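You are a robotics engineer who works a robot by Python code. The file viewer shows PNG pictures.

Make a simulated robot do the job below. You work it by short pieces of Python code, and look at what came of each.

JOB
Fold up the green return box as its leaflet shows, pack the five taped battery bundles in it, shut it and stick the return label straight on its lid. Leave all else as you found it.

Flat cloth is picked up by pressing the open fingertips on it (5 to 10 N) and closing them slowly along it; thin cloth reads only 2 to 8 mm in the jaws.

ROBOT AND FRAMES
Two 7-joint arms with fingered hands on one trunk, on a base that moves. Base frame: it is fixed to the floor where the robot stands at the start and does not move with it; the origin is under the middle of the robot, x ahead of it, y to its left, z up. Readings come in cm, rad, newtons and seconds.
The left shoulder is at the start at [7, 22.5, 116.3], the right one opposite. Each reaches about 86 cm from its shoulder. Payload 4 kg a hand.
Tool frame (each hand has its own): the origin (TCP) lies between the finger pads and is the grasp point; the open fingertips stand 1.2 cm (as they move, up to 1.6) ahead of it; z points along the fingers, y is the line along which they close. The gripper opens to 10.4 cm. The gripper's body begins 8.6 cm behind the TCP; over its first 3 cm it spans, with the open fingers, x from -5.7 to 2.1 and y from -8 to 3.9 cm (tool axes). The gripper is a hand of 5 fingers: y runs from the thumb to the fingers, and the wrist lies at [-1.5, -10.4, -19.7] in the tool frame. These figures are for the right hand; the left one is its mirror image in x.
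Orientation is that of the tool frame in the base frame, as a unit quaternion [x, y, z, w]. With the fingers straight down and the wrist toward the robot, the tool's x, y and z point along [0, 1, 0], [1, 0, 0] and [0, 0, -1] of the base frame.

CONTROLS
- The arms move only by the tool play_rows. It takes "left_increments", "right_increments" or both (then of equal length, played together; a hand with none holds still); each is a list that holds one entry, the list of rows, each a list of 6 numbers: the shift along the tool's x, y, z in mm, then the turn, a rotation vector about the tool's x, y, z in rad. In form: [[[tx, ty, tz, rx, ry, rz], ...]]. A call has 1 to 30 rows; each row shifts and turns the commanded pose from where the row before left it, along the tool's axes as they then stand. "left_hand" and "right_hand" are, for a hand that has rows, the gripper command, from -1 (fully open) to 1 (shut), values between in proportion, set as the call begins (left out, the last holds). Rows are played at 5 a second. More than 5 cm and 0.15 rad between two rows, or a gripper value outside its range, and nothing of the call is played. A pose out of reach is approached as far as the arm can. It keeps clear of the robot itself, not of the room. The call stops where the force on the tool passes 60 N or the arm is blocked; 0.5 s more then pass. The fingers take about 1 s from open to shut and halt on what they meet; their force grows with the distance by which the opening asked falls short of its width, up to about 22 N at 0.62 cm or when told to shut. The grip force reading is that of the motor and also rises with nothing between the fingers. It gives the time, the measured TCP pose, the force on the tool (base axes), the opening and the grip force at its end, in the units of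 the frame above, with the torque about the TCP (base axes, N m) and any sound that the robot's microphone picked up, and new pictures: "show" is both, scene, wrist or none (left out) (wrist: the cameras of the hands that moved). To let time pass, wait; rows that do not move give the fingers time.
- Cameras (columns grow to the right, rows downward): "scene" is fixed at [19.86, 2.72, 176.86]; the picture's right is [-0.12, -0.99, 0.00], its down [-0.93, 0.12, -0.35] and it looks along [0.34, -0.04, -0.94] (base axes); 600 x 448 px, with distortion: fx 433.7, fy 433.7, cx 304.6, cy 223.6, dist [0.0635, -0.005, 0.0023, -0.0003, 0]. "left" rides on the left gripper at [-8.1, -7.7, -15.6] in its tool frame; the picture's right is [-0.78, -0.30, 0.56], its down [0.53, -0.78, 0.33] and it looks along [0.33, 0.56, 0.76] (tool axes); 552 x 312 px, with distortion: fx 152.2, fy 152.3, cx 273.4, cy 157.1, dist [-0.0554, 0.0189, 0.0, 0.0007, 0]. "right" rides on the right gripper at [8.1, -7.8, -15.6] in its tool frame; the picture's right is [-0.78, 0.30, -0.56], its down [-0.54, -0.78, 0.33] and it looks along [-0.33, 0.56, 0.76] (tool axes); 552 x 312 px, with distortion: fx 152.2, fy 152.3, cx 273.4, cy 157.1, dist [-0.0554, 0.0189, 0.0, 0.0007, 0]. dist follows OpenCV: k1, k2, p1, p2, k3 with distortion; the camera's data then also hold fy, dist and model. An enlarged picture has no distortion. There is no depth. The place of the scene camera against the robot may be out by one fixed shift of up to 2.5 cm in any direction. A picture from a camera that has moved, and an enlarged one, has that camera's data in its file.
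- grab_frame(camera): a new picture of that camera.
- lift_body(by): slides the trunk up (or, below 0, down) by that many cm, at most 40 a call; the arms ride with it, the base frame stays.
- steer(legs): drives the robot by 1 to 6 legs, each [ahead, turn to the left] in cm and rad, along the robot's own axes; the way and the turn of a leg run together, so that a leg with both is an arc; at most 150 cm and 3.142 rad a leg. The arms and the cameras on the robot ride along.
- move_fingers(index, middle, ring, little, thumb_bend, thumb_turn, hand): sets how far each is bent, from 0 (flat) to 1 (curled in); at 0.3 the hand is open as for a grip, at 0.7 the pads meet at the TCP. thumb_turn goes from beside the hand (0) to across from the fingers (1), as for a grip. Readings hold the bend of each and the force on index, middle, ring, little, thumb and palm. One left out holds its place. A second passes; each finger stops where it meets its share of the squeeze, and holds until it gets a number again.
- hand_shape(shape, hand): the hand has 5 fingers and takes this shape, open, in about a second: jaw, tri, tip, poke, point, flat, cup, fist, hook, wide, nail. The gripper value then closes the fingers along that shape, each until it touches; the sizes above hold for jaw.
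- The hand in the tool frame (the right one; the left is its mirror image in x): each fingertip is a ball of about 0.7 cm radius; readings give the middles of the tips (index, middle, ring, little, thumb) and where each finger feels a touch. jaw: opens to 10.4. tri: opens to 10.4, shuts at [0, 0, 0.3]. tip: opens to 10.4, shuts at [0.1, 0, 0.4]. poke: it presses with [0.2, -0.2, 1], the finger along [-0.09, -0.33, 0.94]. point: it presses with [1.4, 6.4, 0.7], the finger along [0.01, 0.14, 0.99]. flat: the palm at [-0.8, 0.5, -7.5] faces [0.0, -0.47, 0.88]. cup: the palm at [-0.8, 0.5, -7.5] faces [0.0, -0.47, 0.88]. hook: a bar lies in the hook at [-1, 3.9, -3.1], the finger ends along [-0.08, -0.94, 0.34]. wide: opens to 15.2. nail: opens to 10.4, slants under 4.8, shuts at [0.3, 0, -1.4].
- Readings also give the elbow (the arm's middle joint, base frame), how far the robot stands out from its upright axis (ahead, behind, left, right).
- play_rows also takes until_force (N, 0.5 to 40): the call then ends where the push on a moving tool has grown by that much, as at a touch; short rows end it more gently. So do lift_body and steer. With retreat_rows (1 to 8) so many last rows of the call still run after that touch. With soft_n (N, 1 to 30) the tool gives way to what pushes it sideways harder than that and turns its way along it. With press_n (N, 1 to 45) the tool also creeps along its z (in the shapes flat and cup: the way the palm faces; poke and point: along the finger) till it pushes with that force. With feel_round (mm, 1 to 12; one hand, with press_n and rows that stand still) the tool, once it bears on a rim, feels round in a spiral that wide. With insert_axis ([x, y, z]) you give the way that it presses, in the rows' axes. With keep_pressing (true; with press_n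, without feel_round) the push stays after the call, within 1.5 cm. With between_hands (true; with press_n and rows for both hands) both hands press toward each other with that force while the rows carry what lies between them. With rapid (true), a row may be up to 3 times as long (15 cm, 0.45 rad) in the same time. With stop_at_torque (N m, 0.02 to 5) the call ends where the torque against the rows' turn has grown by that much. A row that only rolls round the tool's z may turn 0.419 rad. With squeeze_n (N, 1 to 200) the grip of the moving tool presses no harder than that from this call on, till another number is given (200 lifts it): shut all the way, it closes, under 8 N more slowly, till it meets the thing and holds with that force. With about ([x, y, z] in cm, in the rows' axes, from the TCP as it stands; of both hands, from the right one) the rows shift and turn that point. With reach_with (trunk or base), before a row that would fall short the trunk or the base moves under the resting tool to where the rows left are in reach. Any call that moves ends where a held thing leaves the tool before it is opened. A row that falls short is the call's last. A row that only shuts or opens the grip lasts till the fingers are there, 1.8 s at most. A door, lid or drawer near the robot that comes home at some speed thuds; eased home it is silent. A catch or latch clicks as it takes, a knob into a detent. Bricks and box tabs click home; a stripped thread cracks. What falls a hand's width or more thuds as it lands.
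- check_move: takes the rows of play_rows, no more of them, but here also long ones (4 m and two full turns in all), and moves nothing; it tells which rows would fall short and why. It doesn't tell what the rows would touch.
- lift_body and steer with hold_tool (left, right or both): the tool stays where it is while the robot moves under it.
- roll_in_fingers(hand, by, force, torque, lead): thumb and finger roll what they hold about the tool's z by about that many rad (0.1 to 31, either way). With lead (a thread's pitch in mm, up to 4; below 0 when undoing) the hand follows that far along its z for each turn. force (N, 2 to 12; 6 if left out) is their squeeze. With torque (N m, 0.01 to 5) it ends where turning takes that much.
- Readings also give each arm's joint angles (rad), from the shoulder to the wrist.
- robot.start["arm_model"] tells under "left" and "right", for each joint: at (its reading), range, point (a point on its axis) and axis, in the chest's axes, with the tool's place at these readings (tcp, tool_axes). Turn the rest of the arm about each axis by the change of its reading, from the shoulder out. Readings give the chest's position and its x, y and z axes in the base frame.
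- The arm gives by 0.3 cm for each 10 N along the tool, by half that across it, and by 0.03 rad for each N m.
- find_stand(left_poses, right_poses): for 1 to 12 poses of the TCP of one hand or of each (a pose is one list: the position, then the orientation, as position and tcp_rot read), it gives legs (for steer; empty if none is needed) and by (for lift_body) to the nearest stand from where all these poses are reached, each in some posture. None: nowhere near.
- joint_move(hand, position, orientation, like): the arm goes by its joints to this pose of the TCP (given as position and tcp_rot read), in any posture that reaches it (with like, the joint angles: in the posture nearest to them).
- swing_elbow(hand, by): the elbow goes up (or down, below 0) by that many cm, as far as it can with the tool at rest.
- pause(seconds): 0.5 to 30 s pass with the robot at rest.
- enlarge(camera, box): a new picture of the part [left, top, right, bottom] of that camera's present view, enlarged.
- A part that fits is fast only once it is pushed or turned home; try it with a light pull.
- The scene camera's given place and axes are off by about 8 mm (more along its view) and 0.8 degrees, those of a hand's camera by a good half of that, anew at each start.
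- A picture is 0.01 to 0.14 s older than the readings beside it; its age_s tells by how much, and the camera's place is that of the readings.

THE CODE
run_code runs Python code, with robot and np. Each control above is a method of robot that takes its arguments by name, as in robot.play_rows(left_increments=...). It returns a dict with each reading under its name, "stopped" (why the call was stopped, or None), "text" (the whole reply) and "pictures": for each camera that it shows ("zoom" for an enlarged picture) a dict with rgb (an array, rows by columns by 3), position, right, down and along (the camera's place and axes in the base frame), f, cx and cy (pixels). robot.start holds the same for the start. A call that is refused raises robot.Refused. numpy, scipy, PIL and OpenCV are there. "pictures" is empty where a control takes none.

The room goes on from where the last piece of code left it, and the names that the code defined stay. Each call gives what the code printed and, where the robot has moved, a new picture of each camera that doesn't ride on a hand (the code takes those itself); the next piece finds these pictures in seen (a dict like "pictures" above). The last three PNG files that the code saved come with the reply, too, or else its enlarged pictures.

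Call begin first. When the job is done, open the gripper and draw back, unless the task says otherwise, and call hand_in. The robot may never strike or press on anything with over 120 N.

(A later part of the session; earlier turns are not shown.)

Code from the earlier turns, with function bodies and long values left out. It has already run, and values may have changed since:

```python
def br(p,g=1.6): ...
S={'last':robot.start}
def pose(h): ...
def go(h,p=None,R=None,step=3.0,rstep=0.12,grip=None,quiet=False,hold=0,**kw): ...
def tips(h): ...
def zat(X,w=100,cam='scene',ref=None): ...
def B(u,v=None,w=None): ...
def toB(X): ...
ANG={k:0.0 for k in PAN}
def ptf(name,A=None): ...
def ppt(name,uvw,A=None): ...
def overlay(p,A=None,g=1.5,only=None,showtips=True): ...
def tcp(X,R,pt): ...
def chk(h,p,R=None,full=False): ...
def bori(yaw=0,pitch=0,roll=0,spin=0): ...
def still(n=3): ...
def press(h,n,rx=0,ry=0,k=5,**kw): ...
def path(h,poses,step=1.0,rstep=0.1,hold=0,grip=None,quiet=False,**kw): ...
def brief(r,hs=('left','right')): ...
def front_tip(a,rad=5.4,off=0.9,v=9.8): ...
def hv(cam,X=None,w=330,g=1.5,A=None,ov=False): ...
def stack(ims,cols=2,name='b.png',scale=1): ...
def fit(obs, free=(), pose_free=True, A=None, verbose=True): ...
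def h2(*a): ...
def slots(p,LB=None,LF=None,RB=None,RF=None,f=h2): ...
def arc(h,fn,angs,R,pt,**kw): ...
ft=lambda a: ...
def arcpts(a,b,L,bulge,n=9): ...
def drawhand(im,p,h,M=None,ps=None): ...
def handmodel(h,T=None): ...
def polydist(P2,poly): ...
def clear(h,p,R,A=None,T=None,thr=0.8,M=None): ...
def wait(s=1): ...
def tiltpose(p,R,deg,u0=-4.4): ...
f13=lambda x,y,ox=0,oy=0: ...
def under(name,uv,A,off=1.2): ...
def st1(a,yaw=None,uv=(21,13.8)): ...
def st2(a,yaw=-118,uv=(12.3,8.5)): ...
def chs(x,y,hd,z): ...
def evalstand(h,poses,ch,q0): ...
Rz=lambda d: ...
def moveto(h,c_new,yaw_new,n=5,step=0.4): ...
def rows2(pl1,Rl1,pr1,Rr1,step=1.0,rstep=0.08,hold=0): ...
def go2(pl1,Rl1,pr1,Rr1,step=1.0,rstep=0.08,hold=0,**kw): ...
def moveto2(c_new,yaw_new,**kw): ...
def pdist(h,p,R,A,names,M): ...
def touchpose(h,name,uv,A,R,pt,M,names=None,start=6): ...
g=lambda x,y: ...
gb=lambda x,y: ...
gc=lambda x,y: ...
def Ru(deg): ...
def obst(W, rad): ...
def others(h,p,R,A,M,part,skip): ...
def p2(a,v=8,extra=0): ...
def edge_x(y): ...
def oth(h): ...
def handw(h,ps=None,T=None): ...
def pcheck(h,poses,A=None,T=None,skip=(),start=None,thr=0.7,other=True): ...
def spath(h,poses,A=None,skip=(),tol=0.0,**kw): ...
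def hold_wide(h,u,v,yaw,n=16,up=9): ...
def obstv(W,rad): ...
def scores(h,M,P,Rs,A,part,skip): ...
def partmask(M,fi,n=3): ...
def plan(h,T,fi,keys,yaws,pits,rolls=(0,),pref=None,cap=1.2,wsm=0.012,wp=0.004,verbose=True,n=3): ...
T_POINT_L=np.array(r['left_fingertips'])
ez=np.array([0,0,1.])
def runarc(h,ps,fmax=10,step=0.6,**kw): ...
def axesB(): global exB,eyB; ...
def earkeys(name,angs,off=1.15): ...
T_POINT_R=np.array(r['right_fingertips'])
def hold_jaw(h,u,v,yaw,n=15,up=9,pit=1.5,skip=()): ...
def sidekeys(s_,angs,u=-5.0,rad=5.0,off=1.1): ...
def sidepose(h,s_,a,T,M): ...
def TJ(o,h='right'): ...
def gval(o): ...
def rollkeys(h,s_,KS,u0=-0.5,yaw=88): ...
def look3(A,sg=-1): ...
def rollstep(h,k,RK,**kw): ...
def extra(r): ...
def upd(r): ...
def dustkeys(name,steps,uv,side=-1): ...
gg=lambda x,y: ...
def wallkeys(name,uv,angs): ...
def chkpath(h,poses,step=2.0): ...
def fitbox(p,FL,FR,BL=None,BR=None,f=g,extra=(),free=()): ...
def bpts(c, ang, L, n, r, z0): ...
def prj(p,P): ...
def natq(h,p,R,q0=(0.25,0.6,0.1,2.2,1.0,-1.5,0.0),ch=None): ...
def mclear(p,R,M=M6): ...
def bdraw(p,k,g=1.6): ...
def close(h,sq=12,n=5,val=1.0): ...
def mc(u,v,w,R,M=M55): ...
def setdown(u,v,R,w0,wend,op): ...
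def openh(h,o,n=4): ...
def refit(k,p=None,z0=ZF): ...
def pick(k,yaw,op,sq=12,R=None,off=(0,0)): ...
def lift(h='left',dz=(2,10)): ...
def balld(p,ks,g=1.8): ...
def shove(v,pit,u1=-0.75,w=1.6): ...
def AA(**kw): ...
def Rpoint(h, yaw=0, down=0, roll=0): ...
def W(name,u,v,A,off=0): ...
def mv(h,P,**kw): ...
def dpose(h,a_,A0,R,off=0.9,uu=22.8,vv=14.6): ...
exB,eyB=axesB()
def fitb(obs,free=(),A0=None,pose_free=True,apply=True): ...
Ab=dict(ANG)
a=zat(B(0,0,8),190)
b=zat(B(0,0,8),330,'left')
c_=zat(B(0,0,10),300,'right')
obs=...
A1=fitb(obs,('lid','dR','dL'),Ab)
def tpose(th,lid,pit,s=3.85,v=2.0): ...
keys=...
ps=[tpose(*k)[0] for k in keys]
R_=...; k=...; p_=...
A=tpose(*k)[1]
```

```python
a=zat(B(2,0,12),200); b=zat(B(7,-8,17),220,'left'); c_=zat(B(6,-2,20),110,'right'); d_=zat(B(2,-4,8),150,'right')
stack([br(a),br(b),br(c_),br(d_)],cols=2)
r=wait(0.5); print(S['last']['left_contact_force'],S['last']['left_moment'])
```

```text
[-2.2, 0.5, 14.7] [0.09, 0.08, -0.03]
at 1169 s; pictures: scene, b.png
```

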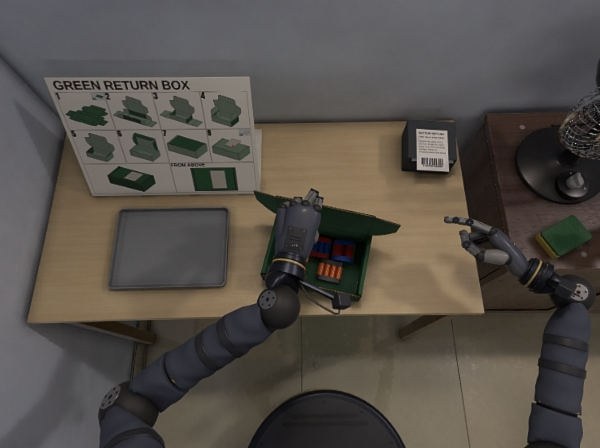

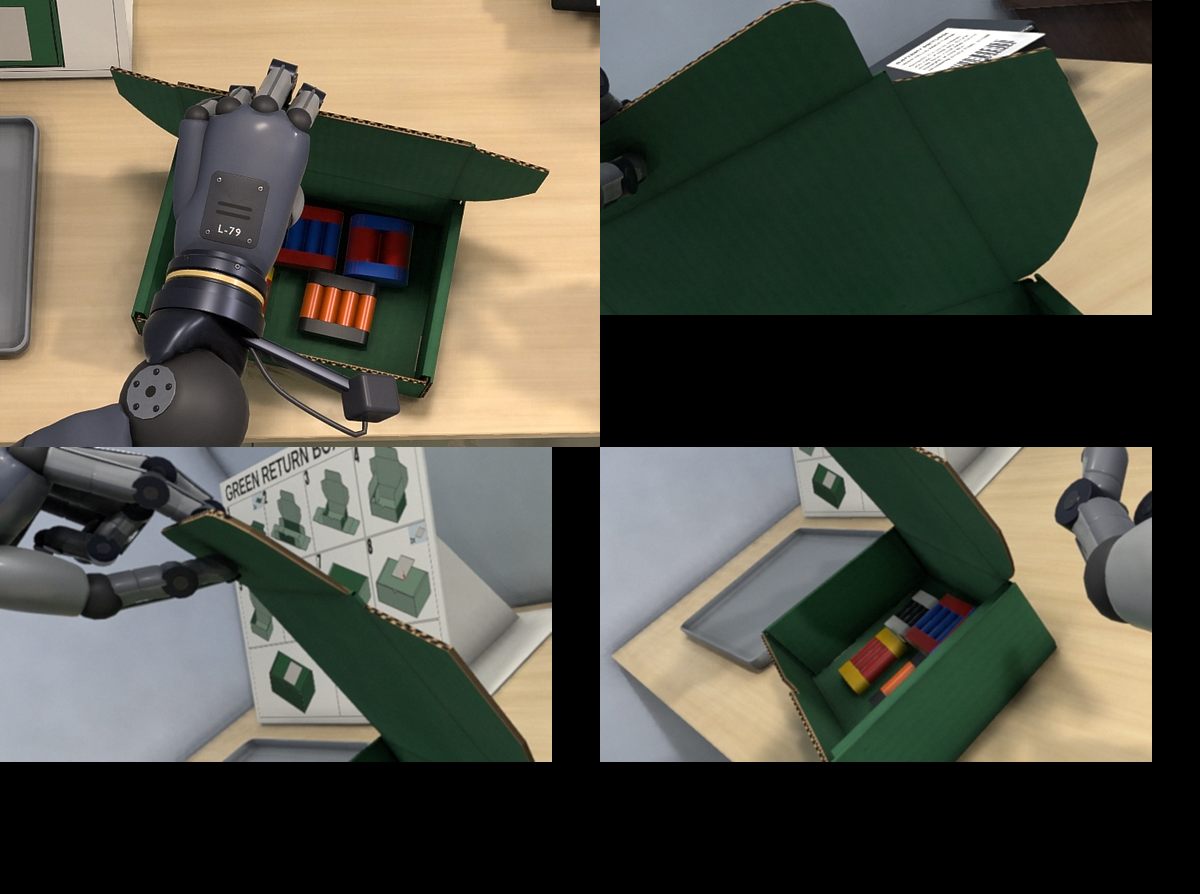

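```python
obs=[(a,'dR',(25,-15.8),549,172),(a,'dR',(19.8,-15.8),536,192),(a,'dL',(25,15.8),110,68),(a,'dL',(19.8,15.8),117,92),
(a,'soL',(-7.25,17.8),135,318),(a,'soR',(-7.25,-17.8),431,383),(a,'soR',(7.25,-17.8),463,203),
(b,'dR',(25,-15.8),448,48),(b,'dR',(19.8,-15.8),497,144),(b,'soR',(7.25,-17.8),437,274),(b,'lid',(27.8,-10.05),285,72),(b,'tuck',(33.6,-7.7),203,1),
(d_,'soL',(-7.25,17.8),163,186),(d_,'soR',(7.25,-17.8),414,137),(d_,'soR',(7.25,-11.15),456,200),
(c_,'tuck',(33.6,-7.7),212,63),(c_,'tuck',(33.6,7.7),164,82),(c_,'dR',(25,-15.8),447,198)]
A1=fitb(obs,('lid','dR','dL','tuck'),AA(tuck=25,lid=3))
ANG.update(A1)
def tuckcoord(X,A):
    o=W('tuck',27.8,0,A); e=W('tuck',28.8,0,A)-o; n=W('tuck',27.8,0,A,1.0)-o
    return np.round([(X-o)@e,(X-o)@eyB,(X-o)@n],2)
tp=tips('left'); print([tuckcoord(np.array(t),A1) for t in tp], tuckcoord(pose('left')[0],A1))
stack([overlay(a,A1),overlay(b,A1),overlay(c_,A1),overlay(d_,A1)],cols=2)
```

```text
fit [ 47.6   -2.38 -19.56   2.97  -1.18  -8.67  23.84] res cm [0.14 0.08 0.1  0.29 0.09 0.19 0.14 0.29 0.42 0.06 0.39 1.07 0.31 0.37
 0.23 0.29 0.23 0.32]
[array([3.61, 1.69, 0.29]), array([3.54, 2.99, 0.19]), array([ 9.58,  4.91, -2.97]), array([ 9.91,  6.12, -3.34]), array([ 3.2 ,  2.3 , -0.96])] [ 3.63  2.38 -0.35]
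at 1169 s; pictures: b.png
```

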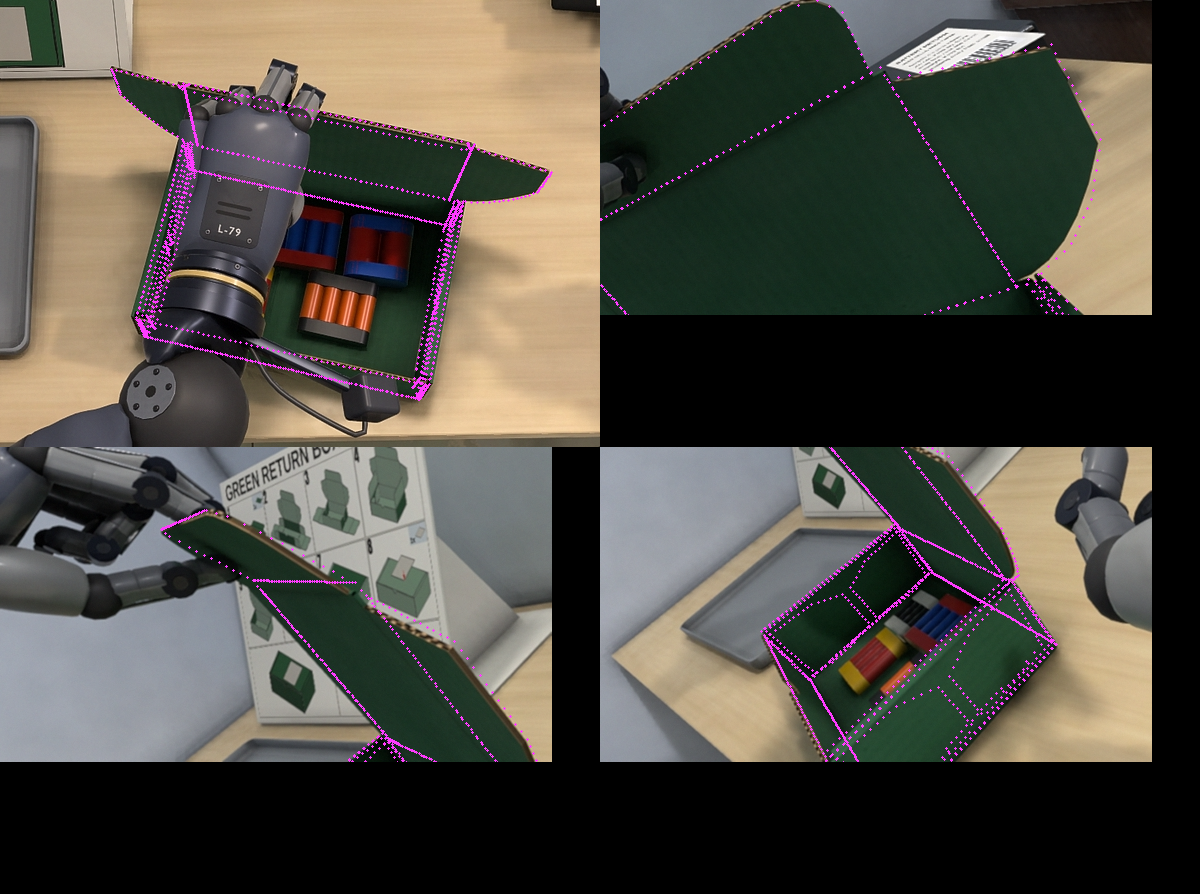

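```python
keys=[(55,-2,52),(62,-3,56),(70,-5,60),(78,-7,64),(86,-8,68),(93,-9,72)]
ps=[tpose(*k,s=3.65,v=2.4)[0] for k in keys]
print(toB(pose('left')[0]),[np.round(toB(p_),1).tolist() for p_,_ in ps],chkpath('left',ps))
for k,(p_,R_) in zip(keys,ps):
    r=path('left',[(p_,R_)],step=0.25,rstep=0.04,quiet=True)
    L=S['last']; print(k,np.round(toB(pose('left')[0]),1),L['left_contact_force'],L['left_finger forces'],L['left_grip_width'],r['stopped'])
    if np.linalg.norm(L['left_contact_force'])>22 or r['stopped']: break
A=tpose(*k)[1]
a=zat(B(2,0,12),200); b=zat(B(5,-6,17),280,'left'); c_=zat(B(6,-2,18),130,'right')
stack([overlay(a,A),overlay(b,A),overlay(c_,A)],cols=3)
```

```text
[ 4.56  2.38 23.61] [[4.8, 2.4, 22.7], [4.9, 2.4, 22.4], [5.2, 2.4, 22.0], [5.5, 2.4, 21.6], [5.7, 2.4, 21.2], [5.8, 2.4, 20.8]] every row is in reach
(55, -2, 52) [ 4.8  2.4 22.9] [-2.5, -0.5, 17.9] [10.5, 10.6, 0.0, 0.0, 14.1, 0.0] 0.2 None
(62, -3, 56) [ 4.9  2.4 22.6] [-1.7, -0.2, 18.6] [10.3, 12.1, 0.0, 0.0, 11.6, 0.0] 0.19 None
(70, -5, 60) [ 5.3  2.4 21.5] [-2.1, -1.7, 13.4] [10.0, 12.8, 0.0, 0.0, 11.8, 0.0] 0.17 None
(78, -7, 64) [ 5.6  2.5 21.4] [-1.5, -1.1, 10.1] [9.0, 11.1, 0.0, 0.0, 11.4, 0.1] 0.16 None
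(86, -8, 68) [ 5.7  2.4 21.1] [-1.4, -0.9, 9.4] [9.5, 10.9, 0.1, 0.0, 12.1, 0.0] 0.17 None
(93, -9, 72) [ 5.7  2.5 20.9] [-1.0, -2.9, 10.5] [9.7, 12.0, 0.0, 0.1, 12.1, 0.0] 0.18 None
at 1174 s; pictures: scene, b.png
```

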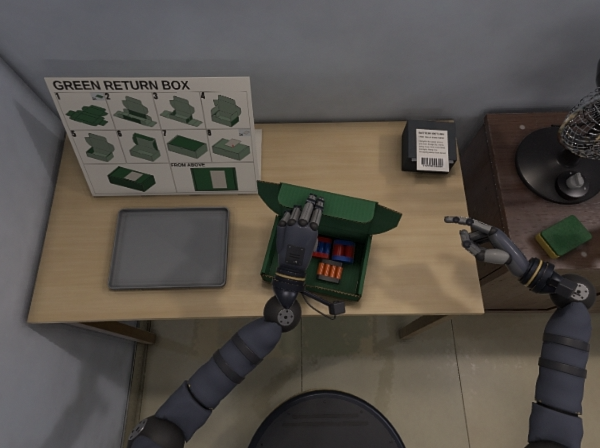

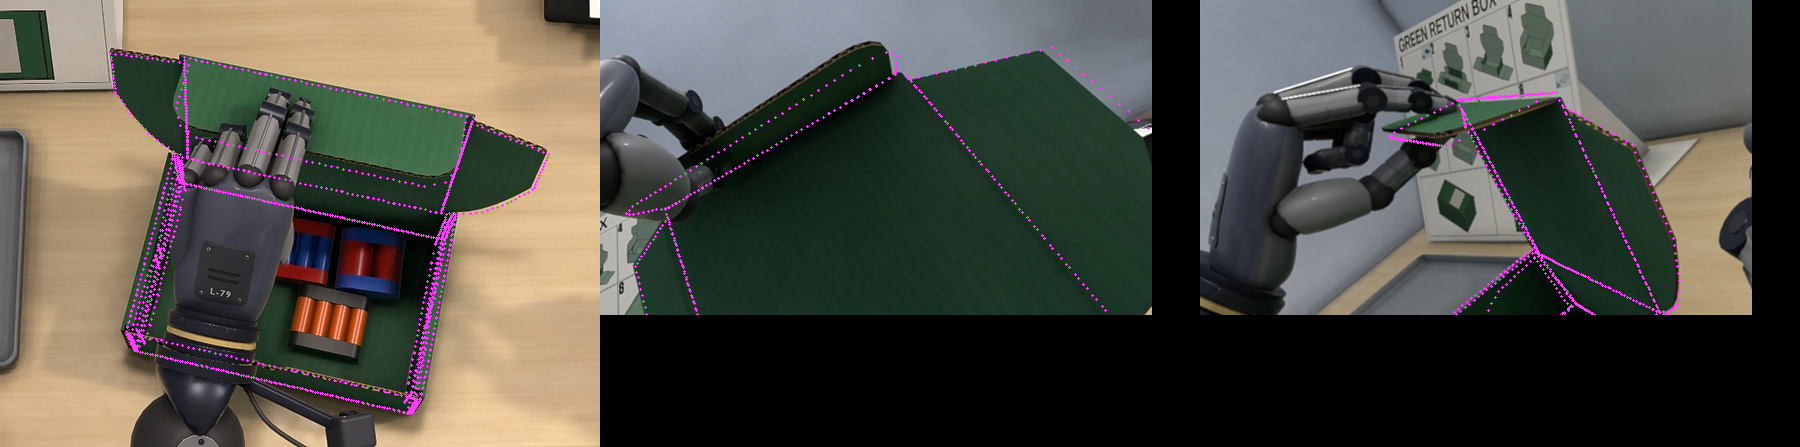

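```python
ANG.update(tuck=80,lid=-9,dR=-1,dL=-9); Ab=dict(ANG)
RR=Rpoint('right',0,20,-15)
p0,_=dpose('right',0,Ab,RR,off=2.2,vv=14.8)
ps=[dpose('right',a_,Ab,RR,off=0.9,vv=14.8) for a_ in range(0,131,10)]
print(chkpath('right',[(p0-eyB*5,RR),(p0,RR)]+ps))
for a_,(p_,R_) in list(zip(range(0,131,10),ps))[::3]: print(a_,clear('right',p_,R_,AA(dR=a_),T=T_POINT_R,thr=1.0))
r=mv('right',[(p0-eyB*5,RR),(p0,RR)],A=Ab,step=1.5)
def sweep(h,angs,A0,R,vv=14.8,uu=22.8,fmax=7):
    o='left' if h=='right' else 'right'
    for a_ in angs:
        p_,R_=dpose(h,a_,A0,R,off=0.9,vv=vv,uu=uu)
        r=path(h,[(p_,R_)],step=0.45,quiet=True)
        L=S['last']; print(a_,L[h+'_contact_force'],L[h+'_finger forces'],L[o+'_contact_force'],r['stopped'])
        if np.linalg.norm(L[h+'_contact_force'])>fmax or r['stopped']: break
sweep('right',(0,10,20,30,40,50),Ab,RR)
A=AA(dR=50)
stack([overlay(zat(B(2,-4,12),200),A),overlay(zat(B(5,-8,13),280,'left'),A),overlay(zat(B(4,-8,13),260,'right'),A)],cols=3)
```

```text
every row is in reach
0 {'idx-dR': -0.2}
30 {'idx-dR': -0.2}
60 {'idx-dR': -0.2}
90 {'idx-dR': -0.2}
120 {'idx-dR': -0.2}
r pB [  5.33 -15.7   12.16] F [-0.5, 0.1, -0.2] w 9.59 ff [0.1, 0.0, 0.0, 0.0, 0.0, 0.1] mg 0.61 
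0 [0.4, 0.1, 0.1] [0.0, 0.0, 0.1, 0.0, 0.0, 0.0] [-1.5, -1.6, 9.0] None
10 [1.6, -1.8, -0.2] [1.1, 0.1, 0.0, 0.0, 0.1, 0.0] [-1.8, -1.0, 8.5] None
20 [1.5, -1.2, -0.7] [1.8, 0.1, 0.0, 0.0, 0.0, 0.0] [-2.2, -1.4, 8.6] None
30 [0.5, -1.1, -1.3] [1.6, 0.1, 0.0, 0.0, 0.0, 0.0] [-2.2, -1.5, 8.5] None
40 [0.7, -1.7, -1.2] [2.2, 0.0, 0.1, 0.0, 0.1, 0.0] [-2.6, -1.3, 7.5] None
50 [0.5, -3.4, -0.8] [2.4, 0.1, 0.0, 0.1, 0.0, 0.1] [-3.1, 0.9, 7.9] None
at 1183 s; pictures: scene, b.png
```

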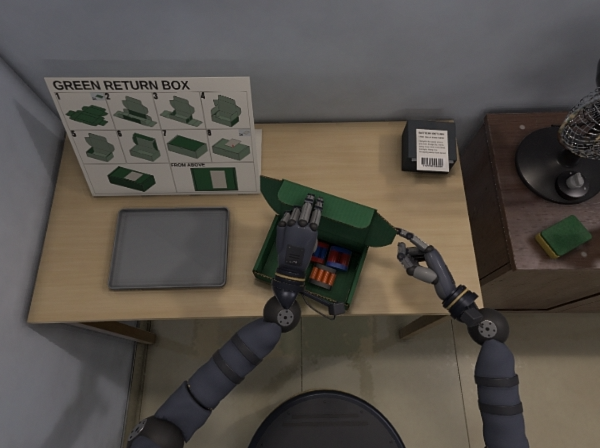

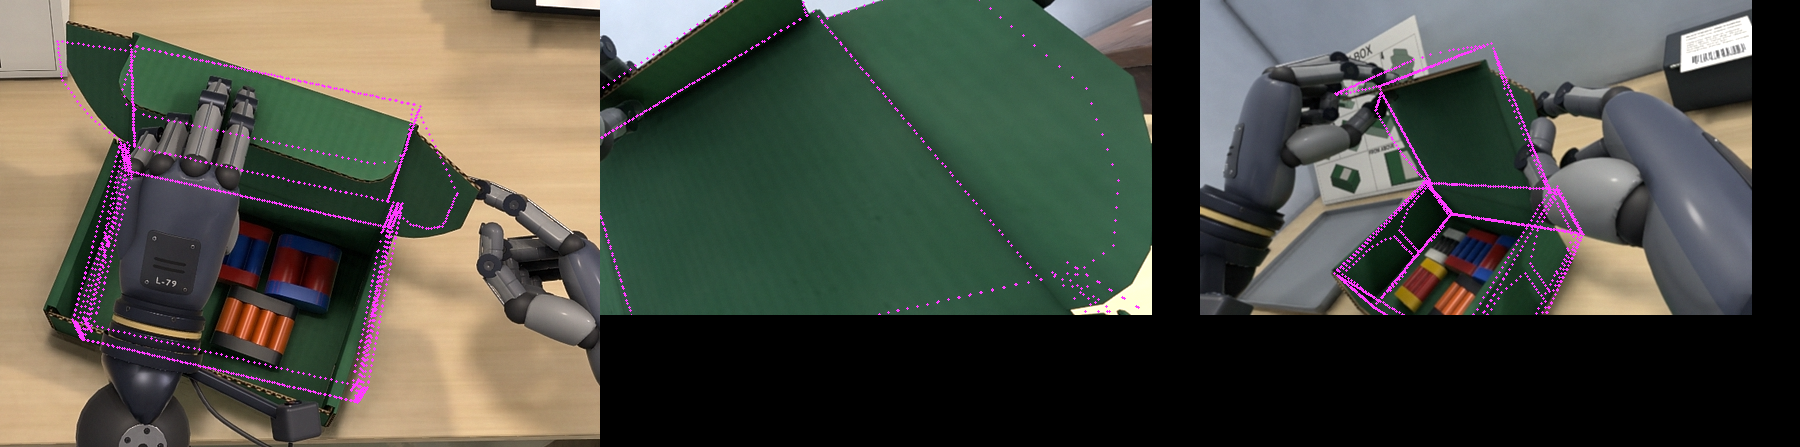

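```python
a=zat(B(2,-2,12),200); b=zat(B(5,-10,13),330,'left'); c_=zat(B(2,-6,13),260,'right'); d_=zat(B(5,-14,15),60)
stack([br(a),br(b),br(c_),br(d_)],cols=2)
wait(0.5); L=S['last']; print(L['left_contact_force'],L['right_contact_force'],L['right_finger forces'])
```

```text
[-2.0, -0.4, 8.0] [1.2, -2.5, -0.1] [2.7, 0.0, 0.0, 0.0, 0.1, 0.1]
at 1184 s; pictures: scene, b.png
```

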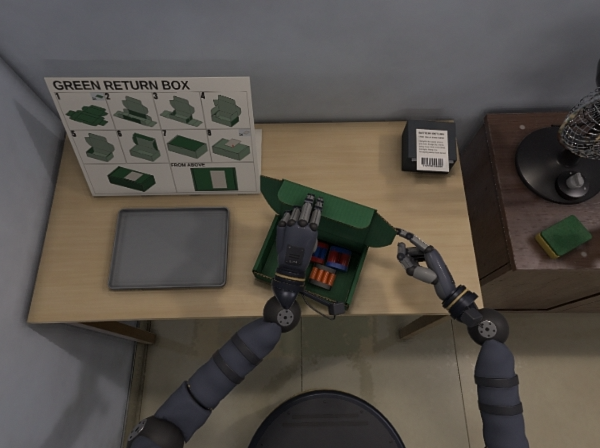

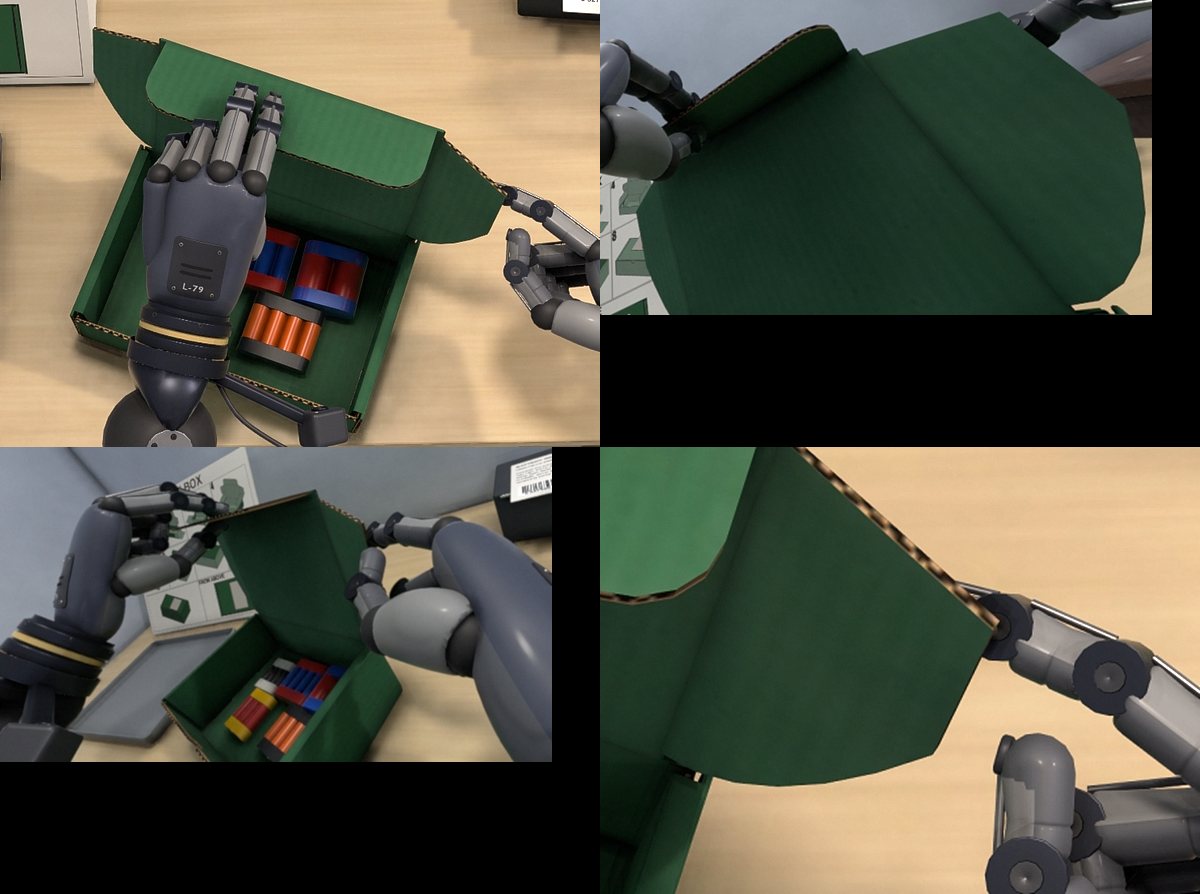

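```python
obs=[(a,'dR',(25,-15.8),507,195),(a,'dR',(19.8,-15.8),489,234),(a,'dL',(25,15.8),93,28),(a,'dL',(19.8,15.8),96,78),
(a,'soL',(-7.25,17.8),72,314),(a,'soR',(-7.25,-17.8),361,419),(a,'soR',(7.25,-17.8),419,242),(a,'soL',(7.25,17.8),141,146),(a,'lid',(27.8,-10.05),444,132),(a,'lid',(27.8,10.05),160,39),
(b,'dR',(25,-15.8),402,12),(b,'dR',(19.8,-15.8),522,99),(b,'lid',(27.8,-10.05),256,49),(b,'tuck',(33.6,-7.7),212,27),
(c_,'soL',(-7.25,17.8),163,253),(c_,'soR',(7.25,-11.15),402,243),(c_,'lid',(27.8,-10.05),315,44)]
A1=fitb(obs,('lid','dR','dL','tuck'),AA(dR=25))
ANG.update(A1)
def dcoord(h,X,A):
    nm='dR' if h=='right' else 'dL'; s=-1 if h=='right' else 1
    o=W(nm,13.55,s*10.05,A); e=W(nm,14.55,s*10.05,A)-o; rr=W(nm,13.55,s*11.05,A)-o; n=W(nm,13.55,s*10.05,A,1.0)-o
    return np.round([(X-o)@e,(X-o)@rr,(X-o)@n],2)
print(dcoord('right',np.array(tips('right')[0]),A1), tuckcoord(pose('left')[0],A1),toB(pose('left')[0]),toB(np.array(tips('right')[0])))
F=np.array(S['last']['right_contact_force']); print(F@exB,F@eyB)
stack([overlay(a,A1),overlay(b,A1),overlay(c_,A1),overlay(d_,A1)],cols=2)
```

```text
fit [ 46.9   -0.94 -25.93 -13.98  14.12  -9.45  88.94] res cm [0.21 0.25 0.15 0.39 0.41 0.09 0.39 0.23 0.29 0.21 0.22 0.91 0.06 1.17
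 0.59 0.73 0.74]
[ 9.73  4.1  -0.13] [ 3.88  2.1  -0.59] [ 6.79  2.1  20.56] [  8.51 -14.    16.02]
2.1724323046172884 -1.7235248422506753
at 1184 s; pictures: b.png
```

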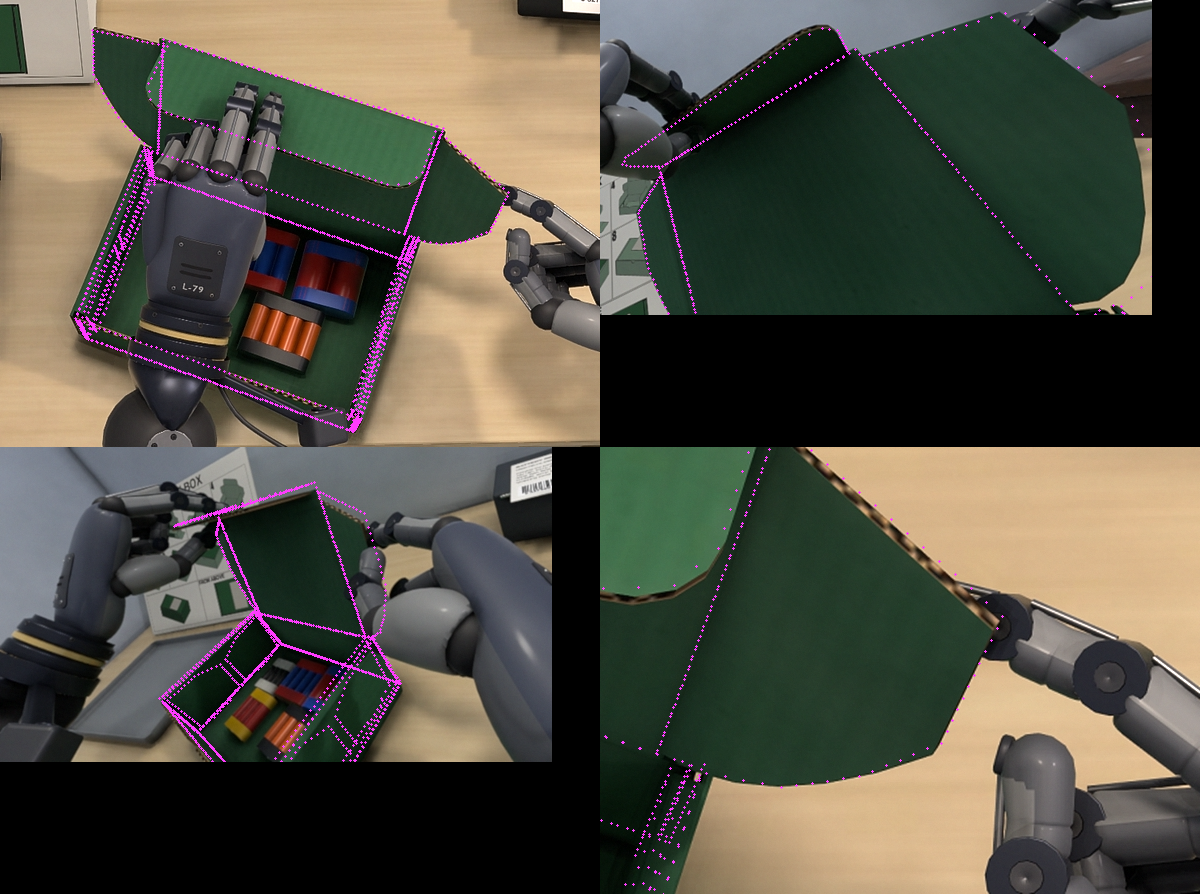

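```python
ANG.update(dR=22,lid=-13,tuck=86); Ab=dict(ANG)
def epose(h,a_,A0,yaw,extra=0.0,down=20,roll=-15,uu=22.9,back=1.3):
    nm='dR' if h=='right' else 'dL'; s=-1 if h=='right' else 1
    A=dict(A0); A[nm]=a_; R=Rpoint(h,yaw,down,roll); T=(T_POINT_R if h=='right' else T_POINT_L)[0]
    if a_<=yaw+8:
        Pc=np.array(T)+np.array([0,-0.14*back-0.84,-0.99*back+0.12])
        p_=tcp(W(nm,uu,s*15.8,A,0.1),R,Pc)
    else:
        p_=tcp(W(nm,uu,s*(15.8-back+0.1),A,0.9),R,T)
    return (p_-s*eyB*extra,R)
seq=[(22,20,0),(24,32,0.1),(28,43,0.3),(36,45,0.5),(44,45,0.6),(52,45,0.6)]
ps=[epose('right',a_,Ab,y_,e_) for a_,y_,e_ in seq]
print(np.round(toB(pose('right')[0]),1),[np.round(toB(p_),1).tolist() for p_,_ in ps])
print(chkpath('right',ps), pcheck('right',ps,A=AA(dR=0),skip=('dR',)))
for a_,y_ in ((60,45),(80,35),(100,25),(122,20)):
    p_,R_=epose('right',a_,Ab,y_); print(a_,pcheck('right',[(p_,R_)],A=AA(dR=a_),start=(p_,R_),thr=1.5))
```

```text
[  3.  -15.7  13.2] [[3.0, -13.6, 13.0], [3.3, -12.6, 13.0], [3.5, -11.5, 13.1], [2.9, -10.8, 13.3], [2.3, -10.2, 13.4], [1.8, -9.6, 13.5]]
every row is in reach {}
60 {'idx-dR': -0.2}
80 {'idx-dR': -0.2}
100 {'idx-dR': -0.2}
122 {'idx-dR': -0.3}
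at 1184 s; pictures: scene
```

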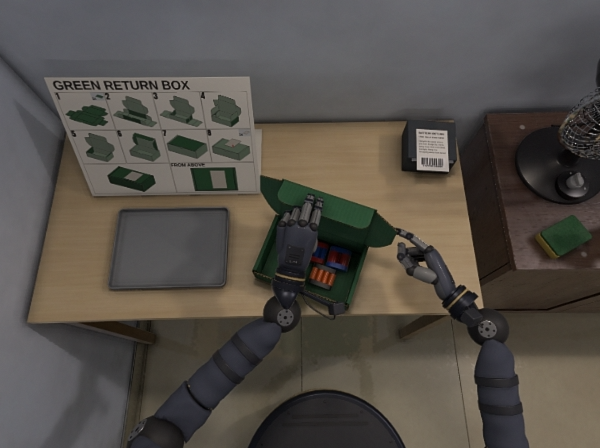

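```python
def runseq(h,seq,ps,fmax=9):
    o='left' if h=='right' else 'right'
    for k,(p_,R_) in zip(seq,ps):
        r=path(h,[(p_,R_)],step=0.4,rstep=0.05,quiet=True)
        L=S['last']; F=np.array(L[h+'_contact_force']); G=np.array(L[o+'_contact_force'])
        print(k,'F uvw',np.round([F@exB,F@eyB,F[2]],1),L[h+'_finger forces'],'other',np.round([G@exB,G@eyB,G[2]],1),r['stopped'])
        if np.linalg.norm(F)>fmax or r['stopped']: return False
    return True
runseq('right',seq,ps)
A=AA(dR=52)
a=zat(B(2,-2,12),200); b=zat(B(5,-10,13),330,'left'); d_=zat(B(5,-13,15),70)
stack([overlay(a,A),overlay(b,A),overlay(d_,A)],cols=3)
```

```text
(22, 20, 0) F uvw [ 1.4 -0.9  0.3] [1.2, 0.0, 0.0, 0.1, 0.0, 0.0] other [-2.4 -1.5  7.7] None
(24, 32, 0.1) F uvw [ 1.  -1.1 -0.7] [1.5, 0.0, 0.0, 0.0, 0.0, 0.0] other [-2.1 -0.5  7.2] None
(28, 43, 0.3) F uvw [ 0.2 -4.5 -1.5] [4.1, 0.0, 0.0, 0.0, 0.0, 0.0] other [-0.3  1.1  7.1] None
(36, 45, 0.5) F uvw [-1.3 -5.8  0.3] [5.0, 0.1, 0.0, 0.0, 0.1, 0.0] other [-0.2  1.5  6.2] None
(44, 45, 0.6) F uvw [-0.4 -3.3  1. ] [2.5, 0.0, 0.1, 0.0, 0.1, 0.0] other [-0.9  0.7  6.6] None
(52, 45, 0.6) F uvw [ 0.2 -3.4  0.4] [2.3, 0.1, 0.0, 0.0, 0.1, 0.0] other [0.1 0.7 7.2] None
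at 1193 s; pictures: scene, b.png
```

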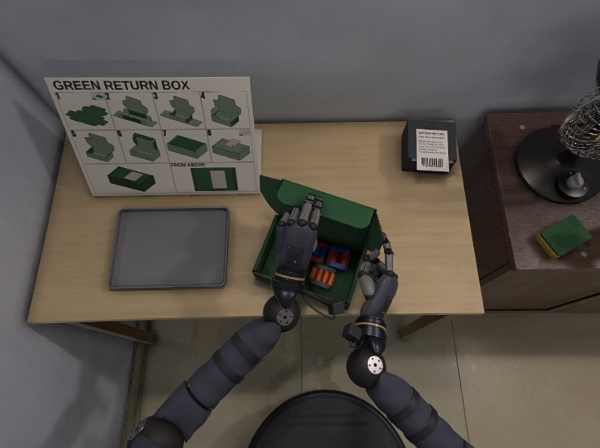

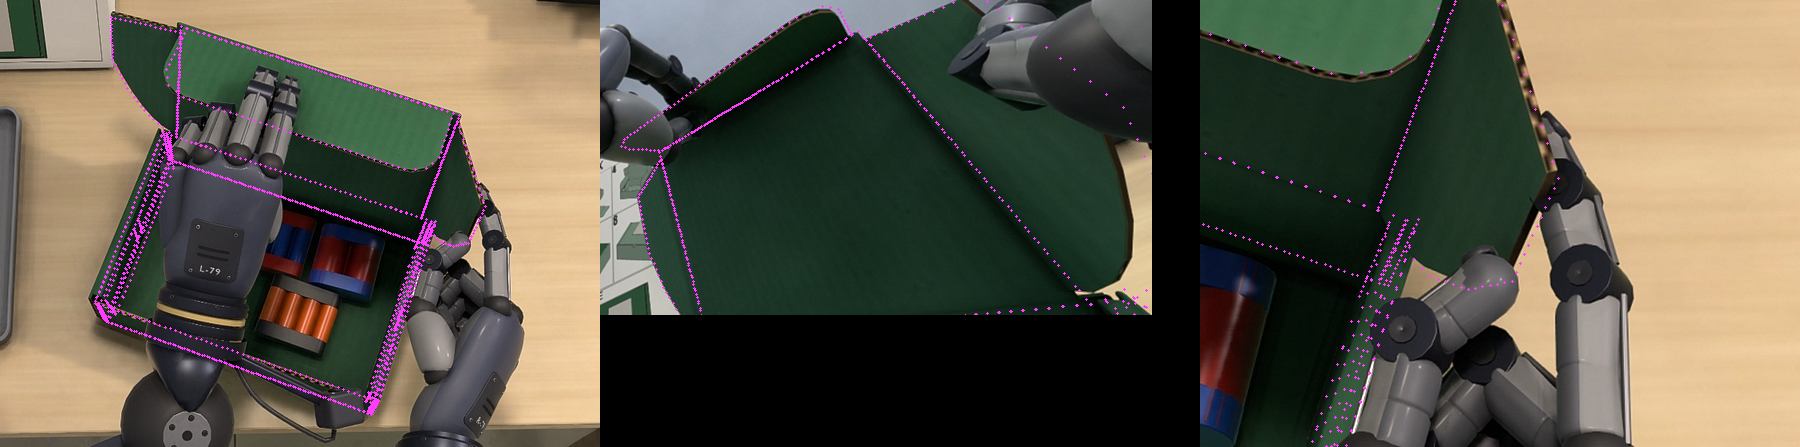

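```python
seq=[(62,45,0.5),(72,42,0.4),(82,38,0.3),(92,33,0.3),(102,28,0.3),(112,24,0.3)]
ps=[epose('right',a_,Ab,y_,e_,back=1.1) for a_,y_,e_ in seq]
print(chkpath('right',ps))
runseq('right',seq,ps)
A=AA(dR=112)
a=zat(B(2,-2,12),200); b=zat(B(5,-8,13),300,'left'); d_=zat(B(5,-10,15),70)
stack([overlay(a,A),overlay(b,A),overlay(d_,A)],cols=3)
print(dcoord('right',np.array(tips('right')[0]),A))
```

```text
every row is in reach
(62, 45, 0.5) F uvw [ 1.  -1.8 -0.7] [2.2, 0.0, 0.1, 0.0, 0.1, 0.0] other [-2.   0.8  8. ] None
(72, 42, 0.4) F uvw [ 2.  -1.5 -0.2] [2.3, 0.0, 0.0, 0.0, 0.0, 0.0] other [-1.4  0.2  8.5] None
(82, 38, 0.3) F uvw [ 1.3 -0.8 -0.4] [2.2, 0.0, 0.0, 0.0, 0.0, 0.0] other [-1.2  0.3  8.3] None
(92, 33, 0.3) F uvw [ 0.2 -1.8 -0.1] [1.9, 0.0, 0.0, 0.0, 0.1, 0.0] other [-0.3  1.4  8.1] None
(102, 28, 0.3) F uvw [ 1.1 -2.3 -1.6] [1.8, 0.0, 0.1, 0.0, 0.1, 0.0] other [-0.8  0.9  7.2] None
(112, 24, 0.3) F uvw [-0.5 -2.   1.1] [2.2, 0.0, 0.0, 0.0, 0.0, 0.0] other [-0.9  1.9  7.5] None
[9.28 4.91 0.47]
at 1199 s; pictures: scene, b.png
```

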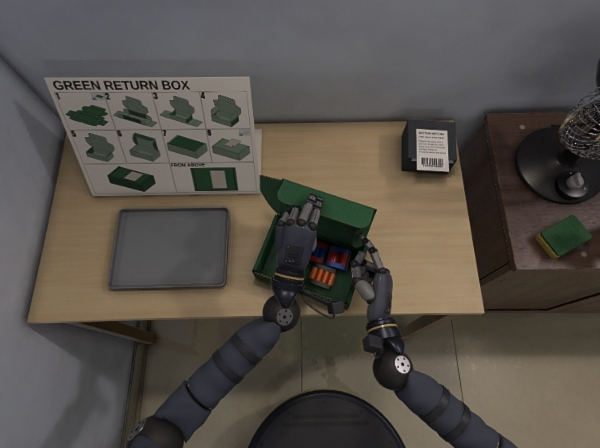

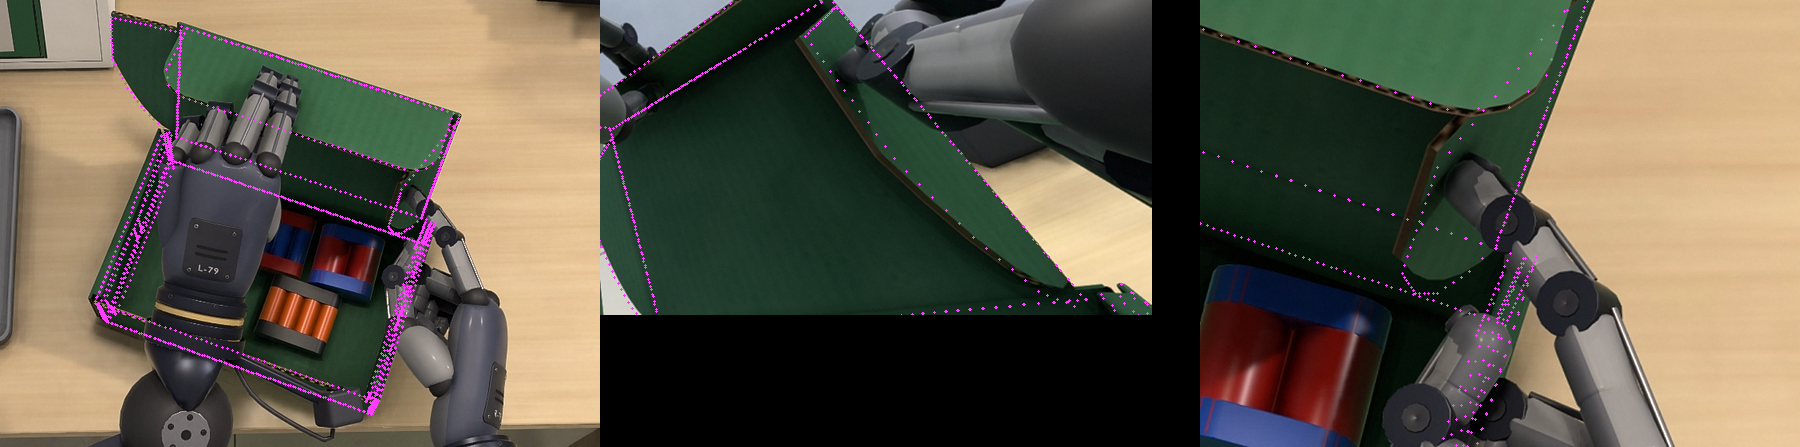

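```python
seq=[(100,26,0),(85,28,0),(70,28,0),(60,28,-0.8)]
ps=[epose('right',a_,Ab,y_,e_,back=1.1) for a_,y_,e_ in seq]
runseq('right',seq,ps)
wait(2)
a=zat(B(2,-2,12),200); b=zat(B(5,-9,13),300,'left'); d_=zat(B(5,-10,15),70)
A=AA(dR=80)
stack([overlay(b,A),overlay(d_,A),br(d_,2)],cols=3)
```

```text
(100, 26, 0) F uvw [-0.3 -1.5 -0.1] [0.6, 0.0, 0.0, 0.1, 0.0, 0.0] other [-0.   0.1  6.7] None
(85, 28, 0) F uvw [-0.2 -0.3 -0.5] [0.2, 0.1, 0.0, 0.0, 0.0, 0.0] other [-1.2  2.1  6.8] None
(70, 28, 0) F uvw [ 0.6 -0.1  0.8] [0.0, 0.0, 0.1, 0.0, 0.0, 0.0] other [0.4 2.  7. ] None
(60, 28, -0.8) F uvw [-0.1 -0.2 -0.6] [0.0, 0.1, 0.0, 0.0, 0.1, 0.0] other [-0.5  2.6  6.3] None
at 1206 s; pictures: scene, b.png
```

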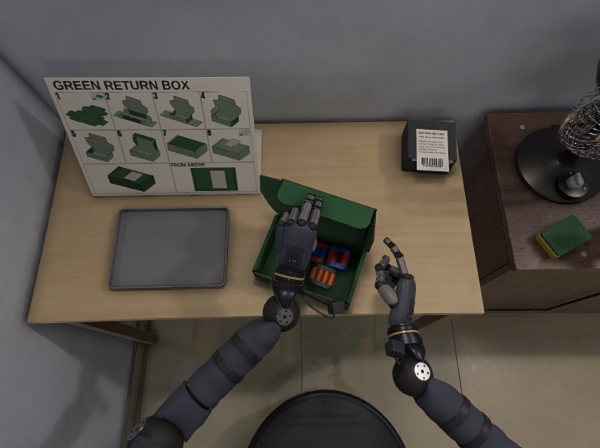

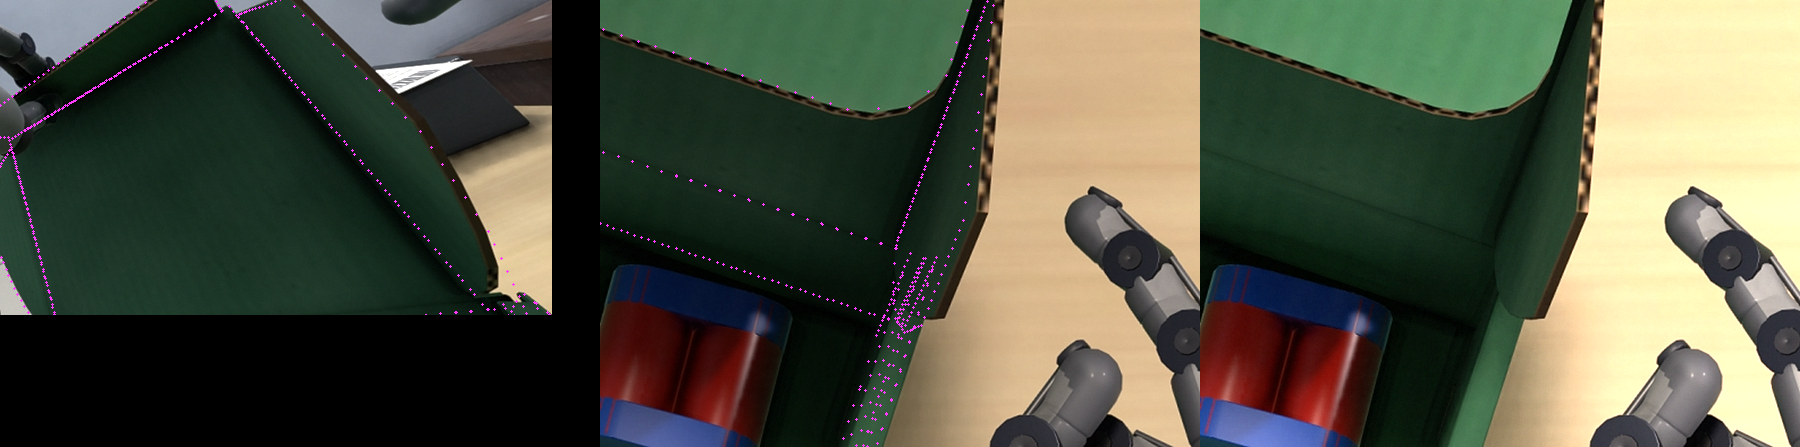

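```python
seq=[(75,28,0),(90,28,0.2),(102,28,0.3),(112,24,0.3),(121,24,0.3)]
ps=[epose('right',a_,Ab,y_,e_,back=1.1) for a_,y_,e_ in seq]
runseq('right',seq,ps)
d0=zat(B(5,-10,15),70)
seq=[(105,26,0),(85,28,0),(70,28,0),(60,28,-1.5)]
ps=[epose('right',a_,Ab,y_,e_,back=1.1) for a_,y_,e_ in seq]
runseq('right',seq,ps)
wait(2)
b=zat(B(5,-9,13),300,'left'); d_=zat(B(5,-10,15),70)
A=AA(dR=85)
stack([overlay(d0,AA(dR=124)),overlay(b,A),overlay(d_,A)],cols=3)
```

```text
(75, 28, 0) F uvw [-0.3  0.1  1.2] [0.0, 0.0, 0.1, 0.0, 0.0, 0.1] other [-1.3  2.9  6.8] None
(90, 28, 0.2) F uvw [ 0.4 -1.3 -0.6] [0.7, 0.1, 0.0, 0.0, 0.0, 0.0] other [-0.7  2.6  6.2] None
(102, 28, 0.3) F uvw [-0.8 -0.3  0.7] [1.0, 0.0, 0.0, 0.0, 0.0, 0.0] other [0.5 2.7 6.2] None
(112, 24, 0.3) F uvw [-1.  -2.4 -0.1] [1.7, 0.0, 0.0, 0.0, 0.1, 0.0] other [0.1 2.8 7. ] None
(121, 24, 0.3) F uvw [ 0.3 -2.7  0.5] [2.0, 0.0, 0.1, 0.0, 0.0, 0.0] other [0.5 2.5 6.4] None
(105, 26, 0) F uvw [-1.1 -0.4 -0.2] [0.7, 0.1, 0.0, 0.0, 0.0, 0.1] other [0.6 1.4 6.7] None
(85, 28, 0) F uvw [-0.  -0.7 -0.8] [0.0, 0.0, 0.0, 0.0, 0.0, 0.1] other [0.5 0.8 6.7] None
(70, 28, 0) F uvw [0.3 1.5 0. ] [0.0, 0.0, 0.0, 0.0, 0.1, 0.0] other [-0.8  1.7  7.5] None
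(60, 28, -1.5) F uvw [-0.2  0.7  0.3] [0.1, 0.1, 0.0, 0.0, 0.0, 0.1] other [-0.1  0.9  5.9] None
at 1220 s; pictures: scene, b.png
```

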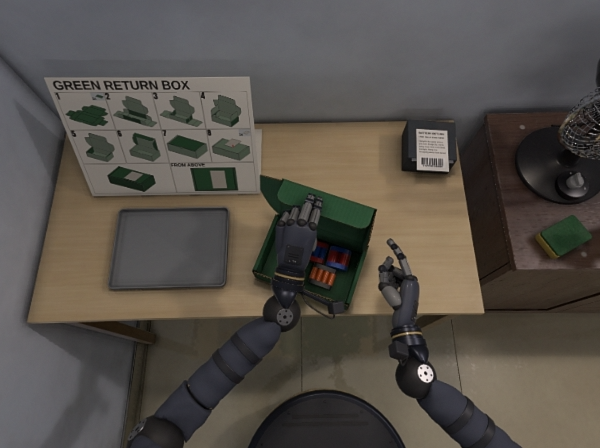

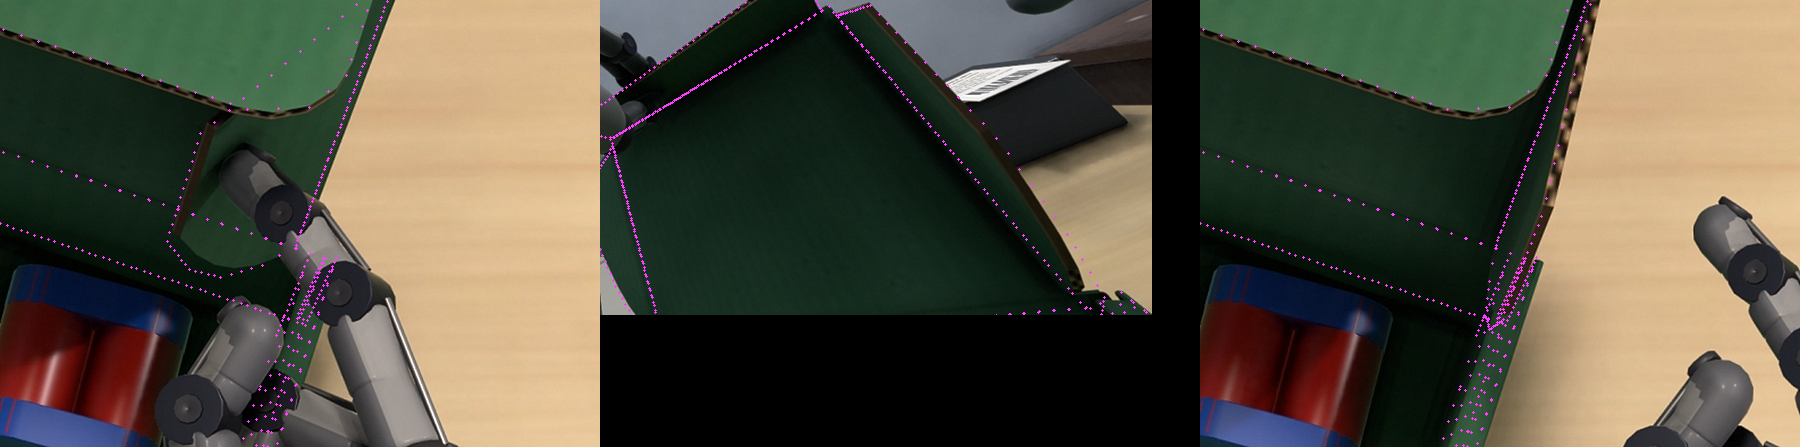

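```python
ANG.update(dR=85)
print(tuckcoord(pose('left')[0],ANG),toB(pose('left')[0]))
s_=3.85
Rc=pose('left')[1]; print(np.degrees((Rc*bori(0,72).inv()).as_rotvec()))
for k in [(80,-11,68),(72,-9,64),(64,-6,60),(58,-4,57)]:
    p_,R_=tpose(*k,s=s_,v=2.1)[0]
    r=path('left',[(p_,R_)],step=0.25,rstep=0.04,quiet=True)
    L=S['last']; print(k,np.round(toB(pose('left')[0]),1),L['left_contact_force'],L['left_finger forces'])
    if L['left_contact_force'][2]<1.0: break
openh('left',4.0)
p_,R_=pose('left')
go('left',p_-R_.apply([0,0,5.0]),R_,step=1.0)
a=zat(B(2,-2,12),200); b=zat(B(5,-4,15),330,'left'); c_=zat(B(4,-4,15),300,'right')
A=AA(tuck=57,lid=-4)
stack([overlay(a,A),overlay(b,A),overlay(c_,A)],cols=3)
```

```text
[ 3.5   2.46 -0.64] [ 6.92  2.46 20.6 ]
[0.04 0.03 6.63]
(80, -11, 68) [ 6.4  2.  21.3] [1.3, 2.4, 3.4] [7.2, 10.5, 0.0, 0.0, 14.9, 0.0]
(72, -9, 64) [ 6.1  1.8 21.9] [-0.1, 0.6, 0.4] [6.6, 9.9, 0.0, 0.0, 16.5, 0.0]
 open: w 4.08 ff [0.0, 0.1, 0.1, 0.0, 0.0, 0.1] F [-0.6, 0.8, 0.1]
l pB [ 1.53  1.96 24.23] F [-0.6, -0.2, -0.8] w 4.08 ff [0.0, 0.1, 0.0, 0.0, 0.0, 0.0] mg 0.48
at 1226 s; pictures: scene, b.png
```

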